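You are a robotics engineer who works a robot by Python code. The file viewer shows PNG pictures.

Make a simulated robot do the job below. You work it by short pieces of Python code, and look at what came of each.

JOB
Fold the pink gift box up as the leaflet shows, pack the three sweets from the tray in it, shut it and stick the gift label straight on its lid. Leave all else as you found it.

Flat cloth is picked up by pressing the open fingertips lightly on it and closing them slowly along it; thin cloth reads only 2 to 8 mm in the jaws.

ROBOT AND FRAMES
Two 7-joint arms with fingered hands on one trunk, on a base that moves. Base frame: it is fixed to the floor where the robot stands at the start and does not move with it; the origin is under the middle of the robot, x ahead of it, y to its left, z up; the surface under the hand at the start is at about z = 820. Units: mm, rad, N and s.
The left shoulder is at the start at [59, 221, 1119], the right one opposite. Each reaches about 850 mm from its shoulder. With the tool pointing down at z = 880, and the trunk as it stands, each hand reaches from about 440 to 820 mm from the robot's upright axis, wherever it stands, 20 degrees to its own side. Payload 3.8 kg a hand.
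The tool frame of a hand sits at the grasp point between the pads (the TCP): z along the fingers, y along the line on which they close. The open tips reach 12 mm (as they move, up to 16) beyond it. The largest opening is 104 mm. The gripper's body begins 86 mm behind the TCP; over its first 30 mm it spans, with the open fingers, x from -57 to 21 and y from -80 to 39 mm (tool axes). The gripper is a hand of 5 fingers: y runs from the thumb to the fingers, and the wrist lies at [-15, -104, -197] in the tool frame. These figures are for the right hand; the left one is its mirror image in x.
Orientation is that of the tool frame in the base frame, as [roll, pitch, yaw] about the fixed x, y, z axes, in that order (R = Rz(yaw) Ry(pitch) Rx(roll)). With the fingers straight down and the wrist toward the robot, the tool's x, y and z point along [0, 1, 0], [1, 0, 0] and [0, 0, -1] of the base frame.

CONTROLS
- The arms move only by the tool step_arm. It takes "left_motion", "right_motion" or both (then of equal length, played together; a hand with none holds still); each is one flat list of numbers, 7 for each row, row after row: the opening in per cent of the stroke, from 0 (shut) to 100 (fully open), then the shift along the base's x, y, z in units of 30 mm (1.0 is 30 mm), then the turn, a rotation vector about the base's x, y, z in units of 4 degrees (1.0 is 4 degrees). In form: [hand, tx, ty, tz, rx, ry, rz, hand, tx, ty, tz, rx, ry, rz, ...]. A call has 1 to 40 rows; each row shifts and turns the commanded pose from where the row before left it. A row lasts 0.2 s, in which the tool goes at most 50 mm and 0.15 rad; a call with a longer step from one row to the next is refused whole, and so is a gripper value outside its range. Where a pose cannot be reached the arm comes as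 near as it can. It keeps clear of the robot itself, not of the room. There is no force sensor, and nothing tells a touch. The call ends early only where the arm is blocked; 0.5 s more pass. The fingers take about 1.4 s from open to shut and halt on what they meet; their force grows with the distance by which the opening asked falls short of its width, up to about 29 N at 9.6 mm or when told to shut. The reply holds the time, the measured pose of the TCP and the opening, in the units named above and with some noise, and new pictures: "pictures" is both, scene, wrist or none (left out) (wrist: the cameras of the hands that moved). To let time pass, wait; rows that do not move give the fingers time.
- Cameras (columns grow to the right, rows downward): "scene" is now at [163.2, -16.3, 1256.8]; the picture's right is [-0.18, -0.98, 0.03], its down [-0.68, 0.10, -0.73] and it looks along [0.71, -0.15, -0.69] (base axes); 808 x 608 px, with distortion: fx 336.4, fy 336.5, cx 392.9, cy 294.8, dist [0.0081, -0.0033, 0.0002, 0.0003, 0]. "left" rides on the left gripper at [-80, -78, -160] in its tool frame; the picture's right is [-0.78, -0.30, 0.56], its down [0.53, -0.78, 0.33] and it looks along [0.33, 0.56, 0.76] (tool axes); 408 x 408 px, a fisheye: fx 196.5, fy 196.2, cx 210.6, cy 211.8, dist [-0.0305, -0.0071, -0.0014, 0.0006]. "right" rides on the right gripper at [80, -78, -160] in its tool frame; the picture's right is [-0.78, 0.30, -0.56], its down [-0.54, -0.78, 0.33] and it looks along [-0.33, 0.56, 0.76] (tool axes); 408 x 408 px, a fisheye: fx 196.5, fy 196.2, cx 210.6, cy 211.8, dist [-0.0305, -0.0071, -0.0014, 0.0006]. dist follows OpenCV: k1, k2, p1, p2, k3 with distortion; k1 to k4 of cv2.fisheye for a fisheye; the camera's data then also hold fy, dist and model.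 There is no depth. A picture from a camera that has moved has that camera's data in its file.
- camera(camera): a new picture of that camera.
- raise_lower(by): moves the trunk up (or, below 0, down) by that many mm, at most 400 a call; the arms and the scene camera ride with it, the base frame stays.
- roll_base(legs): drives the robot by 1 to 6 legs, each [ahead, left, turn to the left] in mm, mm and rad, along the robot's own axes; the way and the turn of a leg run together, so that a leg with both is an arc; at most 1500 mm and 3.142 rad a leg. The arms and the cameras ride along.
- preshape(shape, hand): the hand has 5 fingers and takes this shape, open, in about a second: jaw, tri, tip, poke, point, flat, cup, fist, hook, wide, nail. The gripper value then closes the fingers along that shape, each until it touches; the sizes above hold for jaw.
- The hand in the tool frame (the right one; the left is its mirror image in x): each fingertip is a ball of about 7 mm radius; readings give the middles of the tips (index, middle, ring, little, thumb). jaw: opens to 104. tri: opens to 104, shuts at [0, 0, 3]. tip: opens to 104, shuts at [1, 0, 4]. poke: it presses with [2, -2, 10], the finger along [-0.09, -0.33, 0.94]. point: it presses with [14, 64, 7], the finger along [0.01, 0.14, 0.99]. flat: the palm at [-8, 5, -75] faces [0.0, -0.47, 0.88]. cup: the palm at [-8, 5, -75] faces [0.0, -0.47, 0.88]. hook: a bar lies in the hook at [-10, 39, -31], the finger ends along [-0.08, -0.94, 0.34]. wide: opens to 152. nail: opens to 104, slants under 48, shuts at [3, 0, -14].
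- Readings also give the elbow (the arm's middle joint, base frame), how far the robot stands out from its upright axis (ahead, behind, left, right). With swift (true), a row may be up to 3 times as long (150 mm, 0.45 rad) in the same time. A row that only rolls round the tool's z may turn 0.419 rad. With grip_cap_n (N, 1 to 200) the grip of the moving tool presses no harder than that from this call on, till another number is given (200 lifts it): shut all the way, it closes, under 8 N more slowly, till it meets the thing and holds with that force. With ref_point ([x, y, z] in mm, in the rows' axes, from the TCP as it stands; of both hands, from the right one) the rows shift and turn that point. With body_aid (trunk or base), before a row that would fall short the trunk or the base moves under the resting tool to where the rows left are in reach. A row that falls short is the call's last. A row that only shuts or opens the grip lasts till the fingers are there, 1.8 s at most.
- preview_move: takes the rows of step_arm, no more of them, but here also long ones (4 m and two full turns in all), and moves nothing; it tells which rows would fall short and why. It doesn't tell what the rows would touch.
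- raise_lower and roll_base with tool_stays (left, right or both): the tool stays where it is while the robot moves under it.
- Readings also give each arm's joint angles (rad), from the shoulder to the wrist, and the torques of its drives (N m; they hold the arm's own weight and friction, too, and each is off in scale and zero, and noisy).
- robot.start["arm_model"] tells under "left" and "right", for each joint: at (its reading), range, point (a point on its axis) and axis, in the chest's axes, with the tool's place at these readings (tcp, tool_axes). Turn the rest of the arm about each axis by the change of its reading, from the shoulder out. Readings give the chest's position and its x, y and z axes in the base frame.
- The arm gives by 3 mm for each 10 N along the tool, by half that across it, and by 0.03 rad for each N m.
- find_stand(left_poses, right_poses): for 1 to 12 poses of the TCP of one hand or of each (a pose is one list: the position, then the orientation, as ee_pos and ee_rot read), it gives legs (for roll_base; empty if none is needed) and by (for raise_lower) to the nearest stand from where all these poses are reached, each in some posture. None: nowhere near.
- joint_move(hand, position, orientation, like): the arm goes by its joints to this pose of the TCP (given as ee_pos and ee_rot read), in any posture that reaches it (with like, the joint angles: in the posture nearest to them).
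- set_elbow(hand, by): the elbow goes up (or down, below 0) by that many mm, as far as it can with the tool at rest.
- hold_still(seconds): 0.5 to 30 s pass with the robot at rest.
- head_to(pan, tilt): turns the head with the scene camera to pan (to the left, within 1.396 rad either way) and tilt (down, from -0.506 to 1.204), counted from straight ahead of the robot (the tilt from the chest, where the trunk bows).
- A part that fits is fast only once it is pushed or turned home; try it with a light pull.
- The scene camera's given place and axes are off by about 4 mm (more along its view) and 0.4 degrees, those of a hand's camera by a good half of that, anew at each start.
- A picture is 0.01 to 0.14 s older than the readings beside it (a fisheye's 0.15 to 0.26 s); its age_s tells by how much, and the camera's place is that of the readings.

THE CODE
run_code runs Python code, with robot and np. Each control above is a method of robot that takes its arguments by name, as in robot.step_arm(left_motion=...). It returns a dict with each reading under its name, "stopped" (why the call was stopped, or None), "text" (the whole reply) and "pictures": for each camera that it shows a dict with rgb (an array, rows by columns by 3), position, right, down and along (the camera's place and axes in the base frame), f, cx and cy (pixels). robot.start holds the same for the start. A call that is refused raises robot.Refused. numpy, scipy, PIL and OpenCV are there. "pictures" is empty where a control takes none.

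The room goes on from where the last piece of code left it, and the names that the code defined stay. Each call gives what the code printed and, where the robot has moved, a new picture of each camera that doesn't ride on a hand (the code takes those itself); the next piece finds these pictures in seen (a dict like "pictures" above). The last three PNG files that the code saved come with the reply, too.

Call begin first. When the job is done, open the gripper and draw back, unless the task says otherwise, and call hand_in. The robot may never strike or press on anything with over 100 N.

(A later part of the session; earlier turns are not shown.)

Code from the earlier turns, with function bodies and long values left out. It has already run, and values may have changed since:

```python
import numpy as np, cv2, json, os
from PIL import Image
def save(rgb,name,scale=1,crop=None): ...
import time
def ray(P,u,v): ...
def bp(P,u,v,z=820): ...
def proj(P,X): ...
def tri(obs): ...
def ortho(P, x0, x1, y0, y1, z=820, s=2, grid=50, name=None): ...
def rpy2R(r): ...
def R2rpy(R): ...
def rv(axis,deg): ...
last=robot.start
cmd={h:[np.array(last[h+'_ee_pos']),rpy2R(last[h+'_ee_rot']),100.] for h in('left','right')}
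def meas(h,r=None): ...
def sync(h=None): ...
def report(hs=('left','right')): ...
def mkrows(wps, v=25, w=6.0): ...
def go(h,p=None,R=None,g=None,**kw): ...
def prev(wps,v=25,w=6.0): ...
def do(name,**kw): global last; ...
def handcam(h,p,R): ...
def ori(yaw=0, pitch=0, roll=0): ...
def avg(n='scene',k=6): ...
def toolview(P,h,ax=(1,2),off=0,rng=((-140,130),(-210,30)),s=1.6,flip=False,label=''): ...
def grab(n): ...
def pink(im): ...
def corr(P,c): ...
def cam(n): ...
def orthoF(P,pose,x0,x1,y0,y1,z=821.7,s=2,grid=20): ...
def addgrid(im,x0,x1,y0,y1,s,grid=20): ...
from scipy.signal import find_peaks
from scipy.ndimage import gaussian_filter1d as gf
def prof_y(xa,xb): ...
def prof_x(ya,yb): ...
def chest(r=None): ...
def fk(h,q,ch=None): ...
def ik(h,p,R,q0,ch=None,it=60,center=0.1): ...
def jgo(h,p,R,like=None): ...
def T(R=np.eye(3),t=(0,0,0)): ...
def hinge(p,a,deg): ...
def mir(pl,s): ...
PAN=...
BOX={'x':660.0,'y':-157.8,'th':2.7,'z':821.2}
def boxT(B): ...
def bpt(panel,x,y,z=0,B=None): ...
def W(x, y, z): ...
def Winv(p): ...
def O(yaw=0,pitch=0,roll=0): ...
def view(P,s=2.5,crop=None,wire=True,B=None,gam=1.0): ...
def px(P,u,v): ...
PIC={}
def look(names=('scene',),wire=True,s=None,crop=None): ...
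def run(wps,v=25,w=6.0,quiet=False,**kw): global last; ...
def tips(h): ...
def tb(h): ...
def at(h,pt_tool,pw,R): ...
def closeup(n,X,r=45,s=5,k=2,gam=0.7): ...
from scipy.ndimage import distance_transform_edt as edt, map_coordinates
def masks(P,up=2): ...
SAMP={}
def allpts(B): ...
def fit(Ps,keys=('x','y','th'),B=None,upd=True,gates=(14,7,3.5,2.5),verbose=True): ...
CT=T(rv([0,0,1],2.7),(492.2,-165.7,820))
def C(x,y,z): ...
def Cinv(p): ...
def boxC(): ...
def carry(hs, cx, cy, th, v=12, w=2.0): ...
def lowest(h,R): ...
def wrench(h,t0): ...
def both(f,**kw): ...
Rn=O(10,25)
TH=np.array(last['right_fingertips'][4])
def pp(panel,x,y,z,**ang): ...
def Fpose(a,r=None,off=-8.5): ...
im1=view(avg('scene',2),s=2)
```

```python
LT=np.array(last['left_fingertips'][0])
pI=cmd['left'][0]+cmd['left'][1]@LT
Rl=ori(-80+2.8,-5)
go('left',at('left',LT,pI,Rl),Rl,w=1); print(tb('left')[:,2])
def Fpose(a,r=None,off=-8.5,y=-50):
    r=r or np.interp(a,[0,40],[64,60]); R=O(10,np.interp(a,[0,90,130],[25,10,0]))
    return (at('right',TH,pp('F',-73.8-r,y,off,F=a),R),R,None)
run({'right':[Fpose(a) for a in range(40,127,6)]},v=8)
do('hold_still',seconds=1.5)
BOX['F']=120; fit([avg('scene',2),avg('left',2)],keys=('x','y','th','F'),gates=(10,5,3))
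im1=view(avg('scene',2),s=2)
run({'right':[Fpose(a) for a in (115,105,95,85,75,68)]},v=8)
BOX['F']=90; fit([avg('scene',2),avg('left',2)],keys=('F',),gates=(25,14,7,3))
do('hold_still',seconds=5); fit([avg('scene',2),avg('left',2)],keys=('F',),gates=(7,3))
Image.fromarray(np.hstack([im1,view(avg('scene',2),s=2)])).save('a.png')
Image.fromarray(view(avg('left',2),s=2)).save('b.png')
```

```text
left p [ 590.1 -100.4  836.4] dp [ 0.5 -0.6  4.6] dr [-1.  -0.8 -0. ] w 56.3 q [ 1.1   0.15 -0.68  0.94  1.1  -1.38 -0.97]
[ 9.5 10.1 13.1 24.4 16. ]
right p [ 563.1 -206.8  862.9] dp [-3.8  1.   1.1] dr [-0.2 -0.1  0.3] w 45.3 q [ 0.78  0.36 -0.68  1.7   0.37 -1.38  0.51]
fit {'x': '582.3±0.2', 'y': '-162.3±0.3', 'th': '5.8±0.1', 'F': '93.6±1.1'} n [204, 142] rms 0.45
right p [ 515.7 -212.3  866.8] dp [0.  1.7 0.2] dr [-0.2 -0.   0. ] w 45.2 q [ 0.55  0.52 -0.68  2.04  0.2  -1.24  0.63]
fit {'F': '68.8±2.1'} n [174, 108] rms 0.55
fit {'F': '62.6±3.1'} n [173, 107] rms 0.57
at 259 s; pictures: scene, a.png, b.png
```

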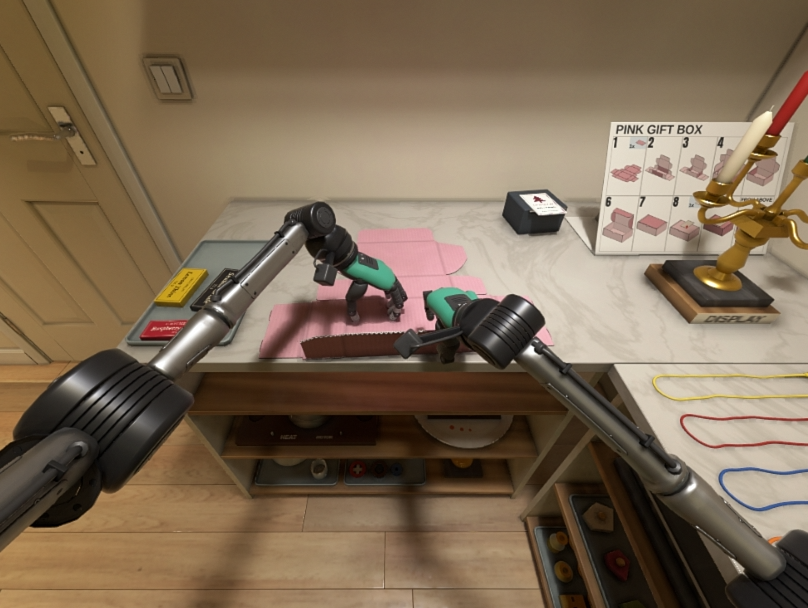

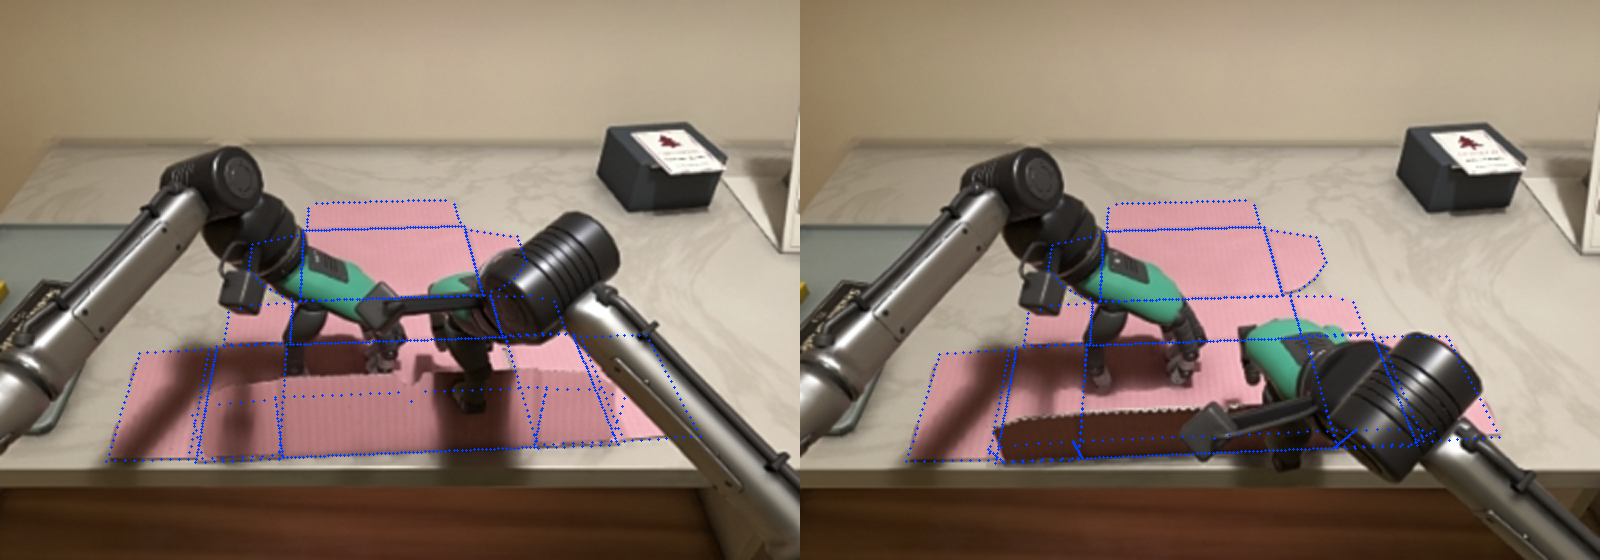

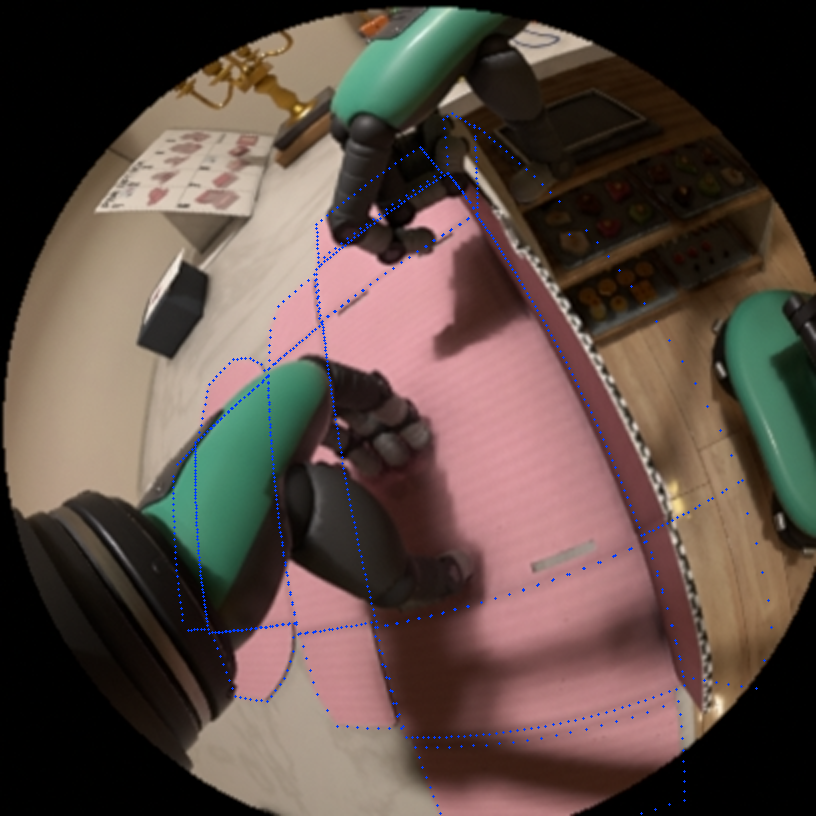

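```python
from matplotlib.path import Path as MPath
PP={k:MPath(np.array(v[3])) for k,v in PAN.items()}
TAN={}
for k,(par,p,a,pl) in PAN.items():
    pl=np.array(pl+[pl[0]],float); Q=[]
    for i in range(len(pl)-1):
        d=pl[i+1]-pl[i]; n=max(1,int(np.linalg.norm(d)/6)); Q+=[d/np.linalg.norm(d)]*n
    TAN[k]=np.c_[np.array(Q),np.zeros((len(Q),2))]
def visible(P,X,Ts,own=None):
    ok=np.ones(len(X),bool)
    for k in PAN:
        if k==own: continue
        Ti=np.linalg.inv(Ts[k]); c=(Ti@np.r_[P['position'],1])[:3]; Y=X@Ti[:3,:3].T+Ti[:3,3]
        cross=(Y[:,2]*c[2]<0)&(np.abs(Y[:,2])>1.5)
        if cross.any():
            t=Y[cross,2]/(Y[cross,2]-c[2]); H=Y[cross]+(c-Y[cross])*t[:,None]
            ok[np.where(cross)[0][PP[k].contains_points(H[:,:2])]]=False
    return ok
def grads(P):
    if 'gx' not in P:
        im=np.log(P['rgb'].astype(np.float32)+12); ch=[im.mean(-1),4*((im[...,0]+im[...,2])/2-im[...,1])]
        ch=[cv2.GaussianBlur(c,(0,0),0.9) for c in ch]
        P['gx']=[cv2.Sobel(c,cv2.CV_32F,1,0)/8 for c in ch]; P['gy']=[cv2.Sobel(c,cv2.CV_32F,0,1)/8 for c in ch]
        P['pk']=cv2.dilate(cv2.resize(masks(P)[0].astype(np.uint8),P['rgb'].shape[1::-1],interpolation=cv2.INTER_NEAREST),np.ones((7,7),np.uint8)).astype(np.float32)
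    return P['gx'],P['gy']
def kids(k): return [k]+[c for j in PAN if PAN[j][0]==k for c in kids(j)]
def score(Ps,B,panels):
    Ts=boxT(B); tot=0;n=0
    for P in Ps:
        gx,gy=grads(P)
        for k in panels:
            X=(SAMP[k]@Ts[k].T)[:,:3]; D=(TAN[k]@Ts[k].T)[:,:3]; ok=visible(P,X,Ts,k)
            uv=proj(P,X); t=proj(P,X+D)-uv; ln=np.linalg.norm(t,axis=1)+1e-9; t/=ln[:,None]; c=[uv[:,1],uv[:,0]]
            g=0
            for a,b in zip(gx,gy):
                A=map_coordinates(a,c,order=1);Bq=map_coordinates(b,c,order=1)
                g=g+np.clip(np.abs(-A*t[:,1]+Bq*t[:,0])-np.abs(A*t[:,0]+Bq*t[:,1]),0,1)**2
            g=np.sqrt(g); g=g/(g+0.03)*map_coordinates(P['pk'],c,order=1)
            tot+=((g-0.12)*ok).sum()
    return tot
def scan(Ps,key,lo,hi,panels=None,upd=True,step=1.0):
    A=np.arange(lo,hi+.1,step); panels=panels or kids(key)
    sc=np.array([score(Ps,{**BOX,key:a},panels) for a in A]); sc=gf(sc,0.8,mode='nearest'); pk=find_peaks(np.r_[-1e9,sc,-1e9])[0]-1; pk=pk[np.argsort(-sc[pk])][:3]
    print(key,[(float(A[i]),round(float(sc[i]),1)) for i in pk])
    if upd: BOX[key]=float(A[pk[0]])
def refine(Ps,keys,verbose=True):
    from scipy.optimize import minimize
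    keys=list(keys); x0=np.array([BOX[k] for k in keys]); sc=np.array([0.4 if k=='th' else 1. for k in keys])
    f=lambda d:-score(Ps,{**BOX,**dict(zip(keys,x0+d*sc))},list(PAN))
    s=minimize(f,np.zeros(len(keys)),method='Nelder-Mead',options=dict(initial_simplex=np.vstack([np.zeros(len(keys)),2*np.eye(len(keys))]),xatol=0.15,fatol=0.05,maxfev=60*len(keys)))
    BOX.update(zip(keys,map(float,x0+s.x*sc)))
    if verbose: print('refine',{k:round(BOX[k],1) for k in keys},round(-s.fun))
def view(P,s=2.5,crop=None,wire=True,B=None,gam=0.8):
    B=B or BOX
    if crop is None:
        if P['model']=='radial':
            c=proj(P,W(30,0,40)).astype(int); crop=(max(0,c[0]-190),max(0,c[1]-150),min(808,c[0]+190),min(608,c[1]+100))
        else: crop=(0,0,408,408)
    x0,y0,x1,y1=crop
    im=cv2.resize(P['rgb'][y0:y1,x0:x1],None,fx=s,fy=s,interpolation=cv2.INTER_CUBIC)
    if gam!=1: im=(255*(im/255.)**gam).astype(np.uint8)
    if wire:
        Ts=boxT(B)
        for k in PAN:
            X=(SAMP[k]@Ts[k].T)[:,:3]; X=X[visible(P,X,Ts,k)]
            for u,v in (proj(P,X)-[x0,y0]+0.5)*s-0.5:
                if 0<=u<im.shape[1] and 0<=v<im.shape[0]: cv2.circle(im,(int(round(u)),int(round(v))),1,(0,60,255),-1)
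    P['crop']=crop;P['s']=s
    return im
def shots(names=('scene','left','right')):
    for n in names: PIC[n]=avg(n,2)
    return [PIC[n] for n in names]
def show(names=('scene','left','right'),wire=True,s=2.6,hs=1.8):
    if 'scene' in names: Image.fromarray(view(PIC['scene'],s=s,wire=wire)).save('a.png')
    h=[view(PIC[n],s=hs,wire=wire) for n in names if n!='scene']
    if h: Image.fromarray(np.hstack(h)).save('b.png')
t=time.time(); Ps=shots(); scan(Ps,'F',50,130); refine(Ps,('x','y','th','F')); print(time.time()-t); show()
```

```text
Traceback (most recent call last):
  File "code29", line 2, in <module>
    from matplotlib.path import Path as MPath
ModuleNotFoundError: No module named 'matplotlib'
at 259 s; pictures: none, as the robot has not moved
```

```python
def inpoly(pl,H):
    pl=np.asarray(pl,float); a=pl; b=np.roll(pl,-1,0); x=H[:,0:1];y=H[:,1:2]
    c=((a[:,1]>y)!=(b[:,1]>y))&(x<(b[:,0]-a[:,0])*(y-a[:,1])/(b[:,1]-a[:,1]+1e-12)+a[:,0])
    return c.sum(1)%2==1
TAN={}
for k,(par,p,a,pl) in PAN.items():
    pl=np.array(pl+[pl[0]],float); Q=[]
    for i in range(len(pl)-1):
        d=pl[i+1]-pl[i]; n=max(1,int(np.linalg.norm(d)/6)); Q+=[d/np.linalg.norm(d)]*n
    TAN[k]=np.c_[np.array(Q),np.zeros((len(Q),2))]
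def visible(P,X,Ts):
    ok=np.ones(len(X),bool)
    for k in PAN:
        Rk=Ts[k][:3,:3];tk=Ts[k][:3,3]; c=(P['position']-tk)@Rk; Y=(X-tk)@Rk
        cross=(Y[:,2]*c[2]<0)&(np.abs(Y[:,2])>1.5)
        if cross.any():
            t=Y[cross,2]/(Y[cross,2]-c[2]); H=Y[cross]+(c-Y[cross])*t[:,None]
            ok[np.where(cross)[0][inpoly(PAN[k][3],H[:,:2])]]=False
    return ok
def grads(P):
    if 'gx' not in P:
        im=np.log(P['rgb'].astype(np.float32)+12); ch=[im.mean(-1),4*((im[...,0]+im[...,2])/2-im[...,1])]
        ch=[cv2.GaussianBlur(c,(0,0),0.9) for c in ch]
        P['gx']=[cv2.Sobel(c,cv2.CV_32F,1,0)/8 for c in ch]; P['gy']=[cv2.Sobel(c,cv2.CV_32F,0,1)/8 for c in ch]
        P['pk']=cv2.dilate(cv2.resize(masks(P)[0].astype(np.uint8),P['rgb'].shape[1::-1],interpolation=cv2.INTER_NEAREST),np.ones((7,7),np.uint8)).astype(np.float32)
    return P['gx'],P['gy']
def kids(k): return [k]+[c for j in PAN if PAN[j][0]==k for c in kids(j)]
def score(Ps,B,panels):
    Ts=boxT(B); tot=0
    X=np.vstack([(SAMP[k]@Ts[k].T)[:,:3] for k in panels]); D=np.vstack([(TAN[k]@Ts[k].T)[:,:3] for k in panels])
    for P in Ps:
        gx,gy=grads(P); ok=visible(P,X,Ts)
        uv=proj(P,X); t=proj(P,X+D)-uv; ln=np.linalg.norm(t,axis=1)+1e-9; t/=ln[:,None]; c=[uv[:,1],uv[:,0]]
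        g=0
        for a,b in zip(gx,gy):
            A=map_coordinates(a,c,order=1);Bq=map_coordinates(b,c,order=1)
            g=g+np.clip(np.abs(-A*t[:,1]+Bq*t[:,0])-np.abs(A*t[:,0]+Bq*t[:,1]),0,1)**2
        g=np.sqrt(g); g=g/(g+0.03)*map_coordinates(P['pk'],c,order=1)
        tot+=((g-0.12)*ok).sum()
    return tot
def scan(Ps,key,lo,hi,panels=None,upd=True,step=1.0):
    A=np.arange(lo,hi+.1,step); panels=panels or kids(key)
    sc=np.array([score(Ps,{**BOX,key:a},panels) for a in A]); sc=gf(sc,0.8,mode='nearest'); pk=find_peaks(np.r_[-1e9,sc,-1e9])[0]-1; pk=pk[np.argsort(-sc[pk])][:3]
    print(key,[(float(A[i]),round(float(sc[i]),1)) for i in pk])
    if upd: BOX[key]=float(A[pk[0]])
def refine(Ps,keys,verbose=True):
    from scipy.optimize import minimize
    keys=list(keys); x0=np.array([BOX[k] for k in keys]); sc=np.array([0.4 if k=='th' else 1. for k in keys])
    f=lambda d:-score(Ps,{**BOX,**dict(zip(keys,x0+d*sc))},list(PAN))
    s=minimize(f,np.zeros(len(keys)),method='Nelder-Mead',options=dict(initial_simplex=np.vstack([np.zeros(len(keys)),2*np.eye(len(keys))]),xatol=0.15,fatol=0.05,maxfev=60*len(keys)))
    BOX.update(zip(keys,map(float,x0+s.x*sc)))
    if verbose: print('refine',{k:round(BOX[k],1) for k in keys},round(-s.fun))
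def view(P,s=2.5,crop=None,wire=True,B=None,gam=0.8):
    B=B or BOX
    if crop is None:
        if P['model']=='radial':
            c=proj(P,W(30,0,40)).astype(int); crop=(max(0,c[0]-190),max(0,c[1]-150),min(808,c[0]+190),min(608,c[1]+100))
        else: crop=(0,0,408,408)
    x0,y0,x1,y1=crop
    im=cv2.resize(P['rgb'][y0:y1,x0:x1],None,fx=s,fy=s,interpolation=cv2.INTER_CUBIC)
    if gam!=1: im=(255*(im/255.)**gam).astype(np.uint8)
    if wire:
        Ts=boxT(B); X=np.vstack(allpts(B)); X=X[visible(P,X,Ts)]
        for u,v in (proj(P,X)-[x0,y0]+0.5)*s-0.5:
            if 0<=u<im.shape[1] and 0<=v<im.shape[0]: cv2.circle(im,(int(round(u)),int(round(v))),1,(0,60,255),-1)
    P['crop']=crop;P['s']=s
    return im
def shots(names=('scene','left','right')):
    for n in names: PIC[n]=avg(n,2)
    return [PIC[n] for n in names]
def show(names=('scene','left','right'),wire=True,s=2.6,hs=1.8):
    if 'scene' in names: Image.fromarray(view(PIC['scene'],s=s,wire=wire)).save('a.png')
    h=[view(PIC[n],s=hs,wire=wire) for n in names if n!='scene']
    if h: Image.fromarray(np.hstack(h)).save('b.png')
t=time.time(); Ps=shots(); scan(Ps,'F',50,130); refine(Ps,('x','y','th','F')); print(time.time()-t); show()
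```

```text
F [(84.0, 87.2), (89.0, 47.6), (104.0, 32.1)]
refine {'x': 583.8, 'y': -165.0, 'th': 5.3, 'F': 81.7} 651
8.64501953125
at 259 s; pictures: a.png, b.png
```

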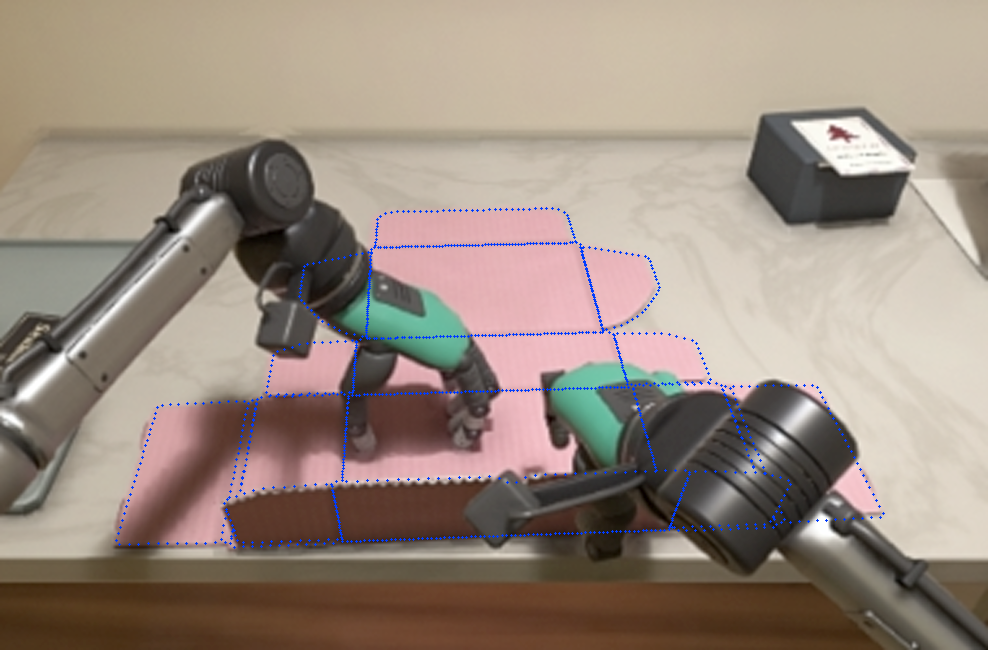

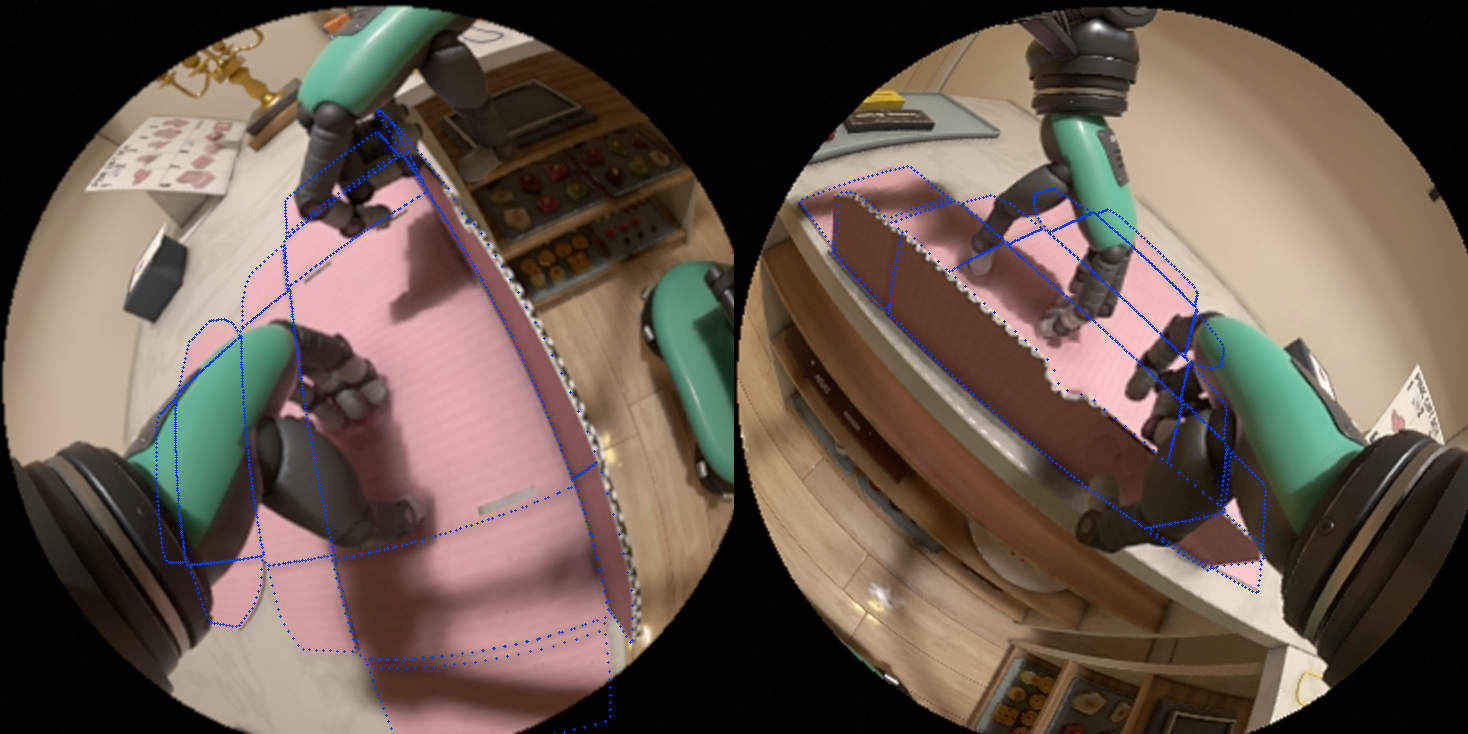

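```python
BOX['F']=84; fit(Ps,gates=(5,3))
Rl=ori(-80+2.8,2.5)
go('left',at('left',LT,pI,Rl),Rl,w=2); print(tb('left')[:,2])
run({'right':[Fpose(a) for a in range(80,129,6)]},v=8)
do('hold_still',seconds=1.)
Ps=shots(('scene','left')); BOX['F']=120; fit(Ps,gates=(5,3)); scan(Ps,'F',100,140)
run({'right':[Fpose(a) for a in (115,105,95,85,80)]},v=8)
go('right',cmd['right'][0]+[-3,0,50],v=15)
Ps=shots(); scan(Ps,'F',70,110); show(('scene',))
```

```text
fit {'x': '583.0±0.2', 'y': '-163.0±0.2', 'th': '6.0±0.1'} n [175, 138, 91] rms 0.56
left p [ 589.5 -100.1  836.7] dp [ 0.1 -0.9  9.4] dr [ 0.3 -0.4 -0.1] w 56.5 q [ 1.05  0.18 -0.62  0.97  1.17 -1.34 -1.03]
[14.  15.4 17.3 27.8 12.5]
right p [ 572.1 -209.3  862. ] dp [-2.4  0.2  2.7] dr [-0.3 -0.3 -0. ] w 45.6 q [ 0.81  0.36 -0.69  1.65  0.41 -1.36  0.47]
fit {'x': '586.2±0.2', 'y': '-161.5±0.3', 'th': '7.1±0.1'} n [202, 112] rms 0.52
F [(126.0, 157.2), (123.0, 151.8)]
right p [ 531.4 -212.5  872.5] dp [-0.7  1.   1.9] dr [ 0.1 -0.3 -0. ] w 44.6 q [ 0.61  0.5  -0.68  1.96  0.28 -1.24  0.58]
right p [ 527.5 -213.3  921.6] dp [-1.6  0.2  1. ] dr [ 0.1 -0.3 -0. ] w 44.6 q [ 0.68  0.49 -0.64  2.03  0.34 -1.38  0.57]
F [(90.0, 252.1), (70.0, 112.7)]
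at 268 s; pictures: scene, a.png
```

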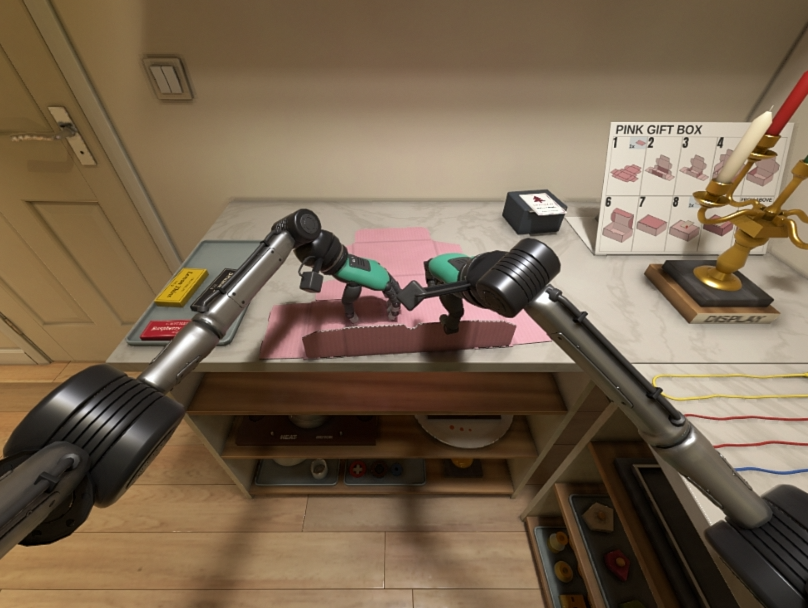

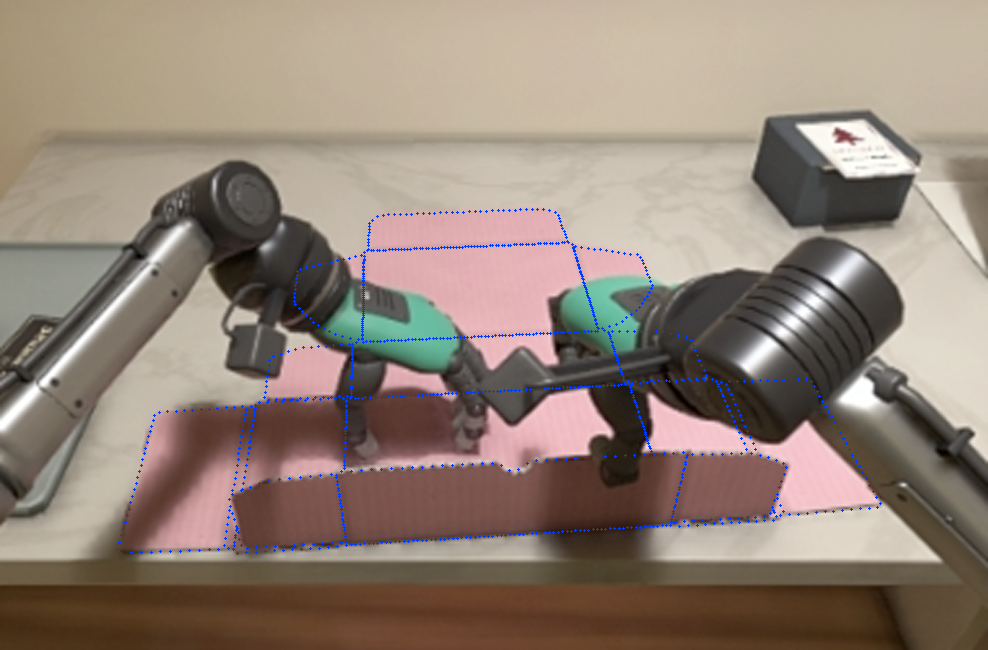

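```python
BOX['tilt']=0.
def boxT(B):
    Tb=T(rv([0,0,1],B['th']),(B['x'],B['y'],B['z']))
    if B.get('tilt'): Tb=CT@T(rv([0,-1,0],B['tilt']))@np.linalg.inv(CT)@Tb
    Ts={'base':Tb}
    for k,(par,p,a,pl) in PAN.items():
        if par: Ts[k]=Ts[par]@hinge(p,a,B[k])
    return Ts
run({'left':[(cmd['left'][0]+[0,0,110],None,None)],'right':[(cmd['right'][0]+[0,-60,40],None,None)]},v=20)
run({'left':[(C(40,60,140),O(-30,0),70)],'right':[(C(120,-260,160),O(40,10),None)]})
do('roll_base',legs=[[60,0,0]],tool_stays='both'); sync()
do('preshape',shape='jaw',hand='right'); cmd['right'][2]=100
Ps=shots(); fit(Ps,gates=(5,3)); scan(Ps,'F',80,100); print(boxC())
RC=np.array([[1,0,0],[0,0,1],[0,-1,0.]])  # cols: tool x,y,z in panel
def cage(B,panel,x,y,psi,dz=0,rot=0):
    Tp=boxT(B)[panel]; return (Tp@np.array([x,y,dz,1.]))[:3], Tp[:3,:3]@rv([0,1,0],rot)@rv([0,0,1],-psi)@RC
def withC(cx,cy,th,**k):
    p=C(cx,cy,0); return {**BOX,'x':p[0],'y':p[1],'th':th+2.7,**k}
Bt=withC(4,0,0,tilt=25,B=-6)
p,R=cage(Bt,'lid',230,-200,15); print(Cinv(p),R.round(2))
q=last['right_joint angles']
for Bq,yy in [(Bt,-200),(Bt,-112),(withC(85,0,0,B=30),-112),(withC(85,0,0,B=60,lid=15),-112),(withC(85,0,0,B=90,lid=15),-112)]:
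    p,R=cage(Bq,'lid',230,yy,15); q,e,pts=ik('right',p,R,q); print(q.round(2),round(e,1),'elbow',Cinv(pts[3]).round(),'wrist',Cinv(pts[5]).round())
```

```text
left p [588.2 -99.5 937.4] dp [-1.2 -0.3  0.1] dr [-0.2 -0.2 -0. ] w 57.7 q [ 1.16  0.2  -0.58  1.1   1.19 -1.51 -0.88]
right p [ 528.3 -273.1  961.9] dp [-0.8  0.4  1.3] dr [ 0.1 -0.3 -0. ] w 44.6 q [ 0.68  0.62 -0.48  2.1   0.52 -1.41  0.49]
left p [ 529.3 -104.4  961.2] dp [-0.  -0.5  1.2] dr [ 0.1 -0.3  0.1] w 73.2 q [ 0.94  0.32 -0.66  1.8   0.59 -1.59  0.37]
right p [ 624.3 -417.7  980.4] dp [-0.   2.1  0.4] dr [ 0.  -0.2  0.4] w 44.6 q [ 0.97  0.7  -0.33  1.35  1.3  -1.36 -0.61]
fit {'x': '586.8±0.1', 'y': '-163.1±0.2', 'th': '7.3±0.0'} n [285, 248, 331] rms 0.57
F [(91.0, 271.8), (80.0, 182.8)]
(array([94.6, -1.9]), 4.6)
[ 217.69360543 -200.           84.82101583] [[ 0.92  0.33  0.2 ]
 [-0.22  0.02  0.98]
 [ 0.31 -0.95  0.08]]
[ 0.88  0.48 -0.2   0.89  1.5  -1.33  1.41] 0.0 elbow [-201. -323.  169.] wrist [ 122. -387.  162.]
[ 0.81  0.41 -0.31  1.08  1.45 -1.19  1.59] 0.0 elbow [-207. -302.  149.] wrist [ 122. -299.  162.]
[ 1.32  0.17 -0.22  0.08  1.51 -1.1   0.89] 8.9 elbow [-121. -237.  262.] wrist [ 179. -295.  139.]
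[ 2.97 -0.13 -0.04  0.03  1.69 -2.01 -3.  ] 1378.9 elbow [-343. -154.  625.] wrist [-229. -112.  931.]
[ 2.97 -0.4  -0.24  0.03  1.47 -1.85 -3.  ] 1391.4 elbow [-349.  -72.  603.] wrist [-242.   52.  888.]
at 276 s; pictures: scene
```

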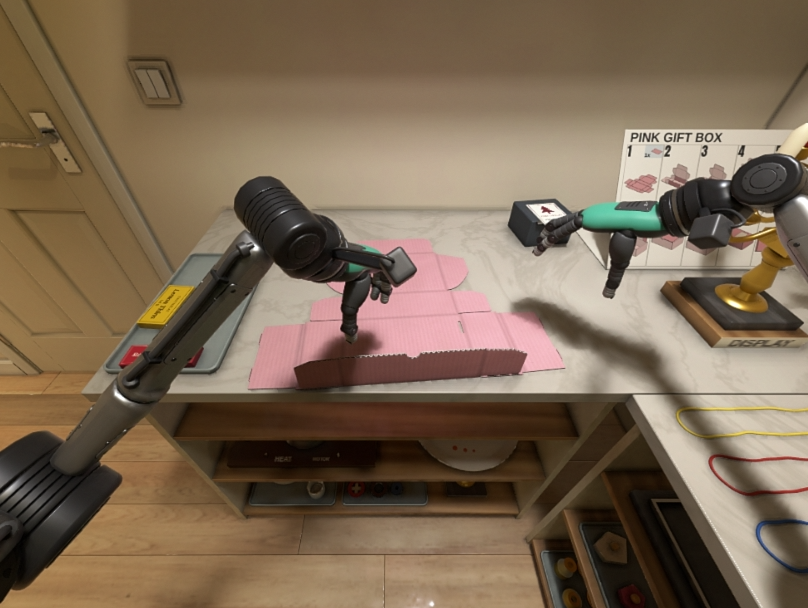

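```python
p,R=cage(Bt,'lid',230,-270,15)
run({'left':[(W(-73.8,15,125),O(0,0),50)],'right':[(p+[0,0,50],R,30)]})
print(last['right_elbow'])
go('left',W(-73.8,15,38),v=15)
go('left',g=20,quiet=True); go('left',g=10,quiet=True); go('left',g=0,grip_cap_n=15)
do('hold_still',seconds=0.5)
print(last['left_gripper_width'],last['left_fingertips']); print(tb('left'))
Ps=shots(); fit(Ps,gates=(5,3)); scan(Ps,'F',80,100); print(boxC()); show(('left','right'))
```

```text
left p [ 512.4 -155.2  941.4] dp [ 0.8  2.4 -3.6] dr [-0.1  0.   0. ] w 51.7 q [ 0.97  0.22 -0.97  1.97  0.28 -1.93  1.11]
right p [ 721.9 -425.6  954.8] dp [-0.5 -0.5 -0. ] dr [0.2 0.3 0.2] w 31.8 q [ 1.02  0.55 -0.12  0.74  1.46 -1.5   1.36]
[320.8, -517.2, 1027.9]
left p [ 510.  -155.9  855.5] dp [-1.6  1.7 -2.5] dr [-0.1  0.   0. ] w 51.8 q [ 0.84  0.29 -1.07  1.92  0.18 -1.74  1.17]
left p [ 510.2 -155.8  855.5] dp [-1.4  1.8 -2.5] dr [-0.  0.  0.] w 0.1 q [ 0.84  0.29 -1.07  1.92  0.18 -1.73  1.17]
0.1 [[-5.0, 6.7, 4.1], [9.9, 6.1, 3.4], [25.9, 4.7, 1.5], [42.1, 1.8, -12.1], [0.1, -7.2, 2.3]]
[[-68.1  11.8  31.6]
 [-68.7  26.7  32.3]
 [-70.1  42.7  34.2]
 [-73.   58.9  47.8]
 [-82.   16.9  33.4]]
fit {'x': '588.4±0.2', 'y': '-155.8±0.3', 'th': '12.4±0.1'} n [289, 221, 181] rms 0.75
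F [(88.0, 149.1)]
(array([96.6,  5.3]), 9.7)
at 289 s; pictures: scene, b.png
```

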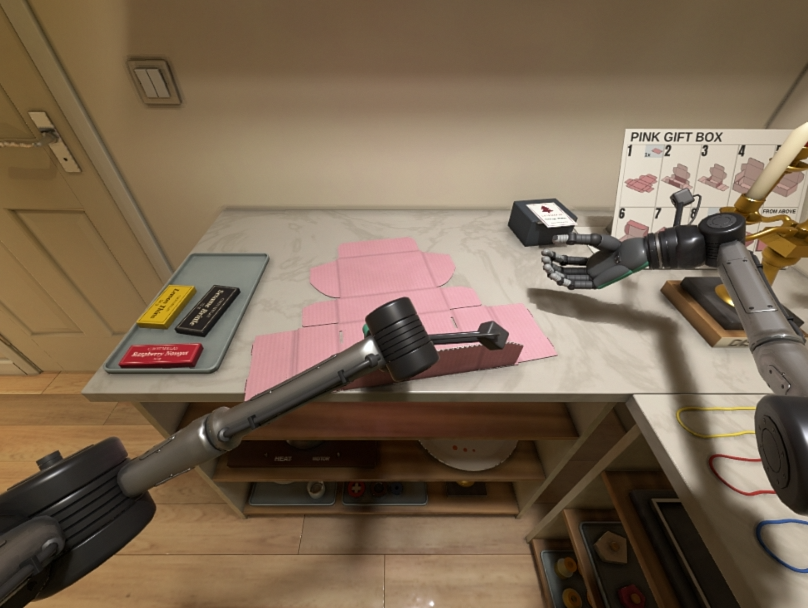

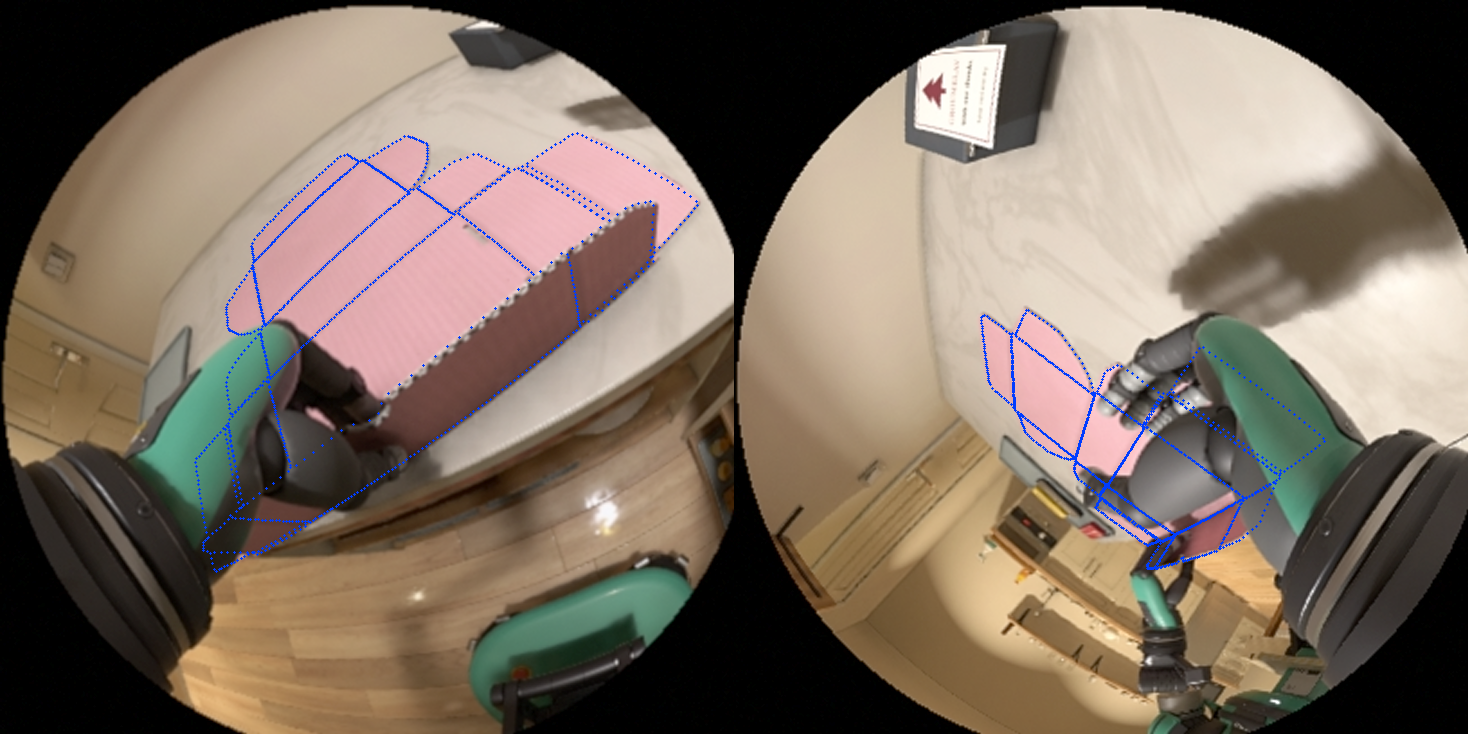

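```python
def follow(hs,Bn,steps=1,v=12,w=2.5,extra=None,quiet=False):
    # hands ride rigidly with the base from BOX to Bn
    T0i=np.linalg.inv(boxT(BOX)['base']); wp={h:[] for h in hs}
    for i in range(1,steps+1):
        Bi={k:BOX[k]+(Bn[k]-BOX[k])*i/steps for k in BOX}; D=boxT(Bi)['base']@T0i
        for h in hs: wp[h].append(((D@np.r_[cmd[h][0],1])[:3],D[:3,:3]@cmd[h][1],None))
        if extra:
            for h,f in extra.items(): wp.setdefault(h,[]).append(f(Bi))
    run(wp,v=v,w=w,quiet=quiet); BOX.update(Bn)
BOX['F']=90
follow(['left'],withC(60,0,0),2)
Ps=shots(('scene','left')); fit(Ps,gates=(14,5,3)); print(boxC())
follow(['left'],withC(5,0,0),2)
Ps=shots(('scene','left')); fit(Ps,gates=(14,5,3)); print(boxC())
follow(['left'],{**BOX,'tilt':12},4)
Ps=shots(); scan(Ps,'tilt',0,20,panels=['base','OL','OR','IL','IR']); scan(Ps,'B',-20,5); show(s=2.2)
```

```text
left p [ 476.6 -151.4  855.3] dp [ 0.5  0.3 -2.7] dr [-0.1 -0.1 -0. ] w 0.1 q [ 0.8   0.39 -1.09  2.08  0.22 -1.68  1.08]
fit {'x': '554.2±0.3', 'y': '-154.6±0.3', 'th': '9.9±0.1'} n [245, 184] rms 0.89
(array([62.4,  8.1]), 7.2)
left p [ 420.  -151.9  855.7] dp [-0.1  0.9 -2.3] dr [-0.1 -0.2  0.2] w 0.1 q [ 0.74  0.48 -1.14  2.26  0.22 -1.69  1.07]
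fit {'x': '496.3±0.3', 'y': '-163.3±0.3', 'th': '3.8±0.1'} n [215, 162] rms 0.57
(array([4.2, 2.2]), 1.1)
left p [ 413.4 -150.8  839.6] dp [-0.4  2.3 -2.7] dr [ 0.  -0.1  0.3] w 0.1 q [ 0.69  0.54 -1.3   2.31 -0.11 -1.6   1.15]
tilt [(12.0, 186.1)]
B [(-4.0, 325.8), (-18.0, 39.7)]
at 294 s; pictures: scene, a.png, b.png
```

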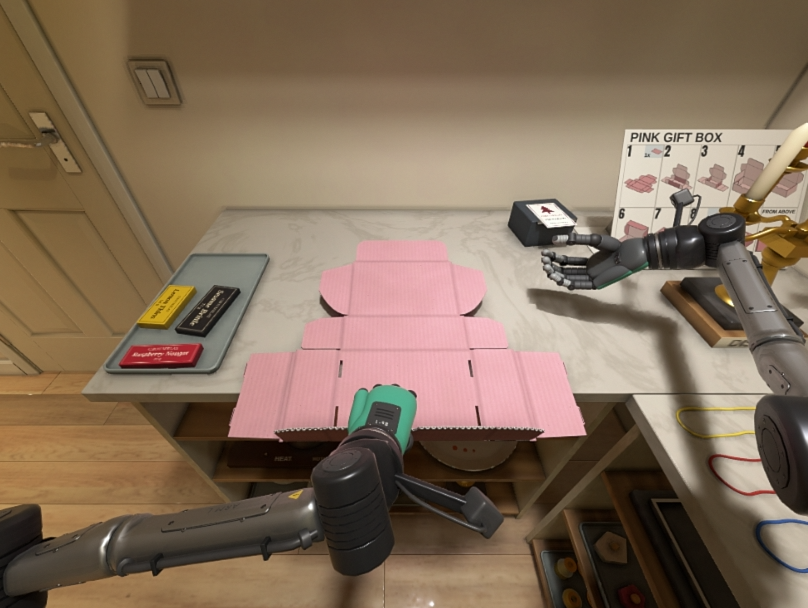

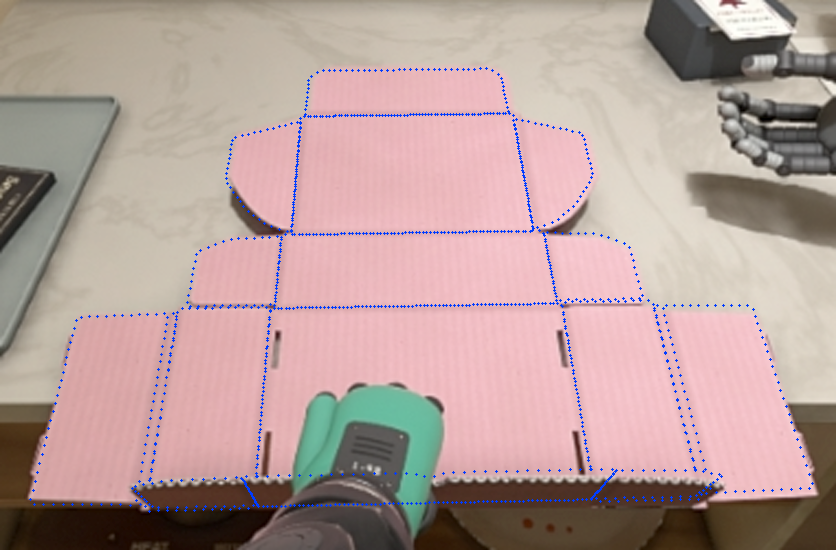

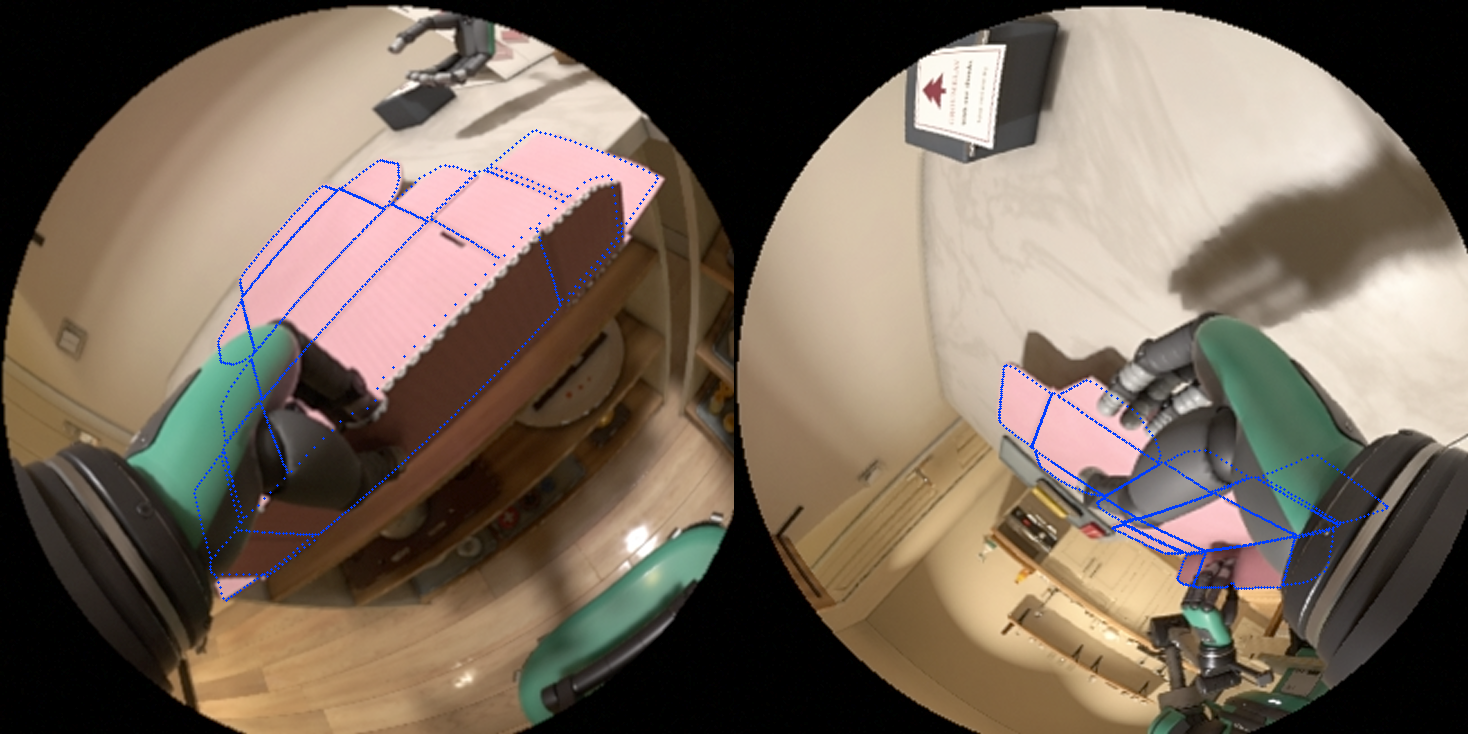

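```python
follow(['left'],{**BOX,'tilt':25},4)
Ps=shots(); scan(Ps,'tilt',15,30,panels=['base','OL','OR','IL','IR']); scan(Ps,'B',-20,5)
fit(Ps,keys=('x','y','th','tilt','B','F'),gates=(7,4,3))
p,R=cage(BOX,'lid',238,-215,15); go('right',p,R,32)
print(Cinv(tips('right')[1]))
Ps=shots(); show(s=2.2)
```

```text
left p [ 411.5 -151.2  821.8] dp [ 0.7  2.1 -2.5] dr [-0.1  0.  -0.1] w 0.1 q [ 0.63  0.58 -1.47  2.27 -0.49 -1.51  1.26]
tilt [(23.0, 244.0)]
B [(-2.0, 348.5)]
fit {'x': '493.6±0.2', 'y': '-164.4±0.3', 'th': '2.5±0.1', 'tilt': '24.3±0.3', 'B': '-3.0±0.4', 'F': '89.5±0.5'} n [251, 140, 172] rms 0.81
right p [ 722.2 -369.8  912.7] dp [-0.4 -0.2  1.4] dr [-0.  -0.1  0.1] w 33.7 q [ 0.89  0.46 -0.12  0.86  1.44 -1.36  1.35]
[ 219.96155977 -206.80555777   66.5469042 ]
at 297 s; pictures: scene, a.png, b.png
```

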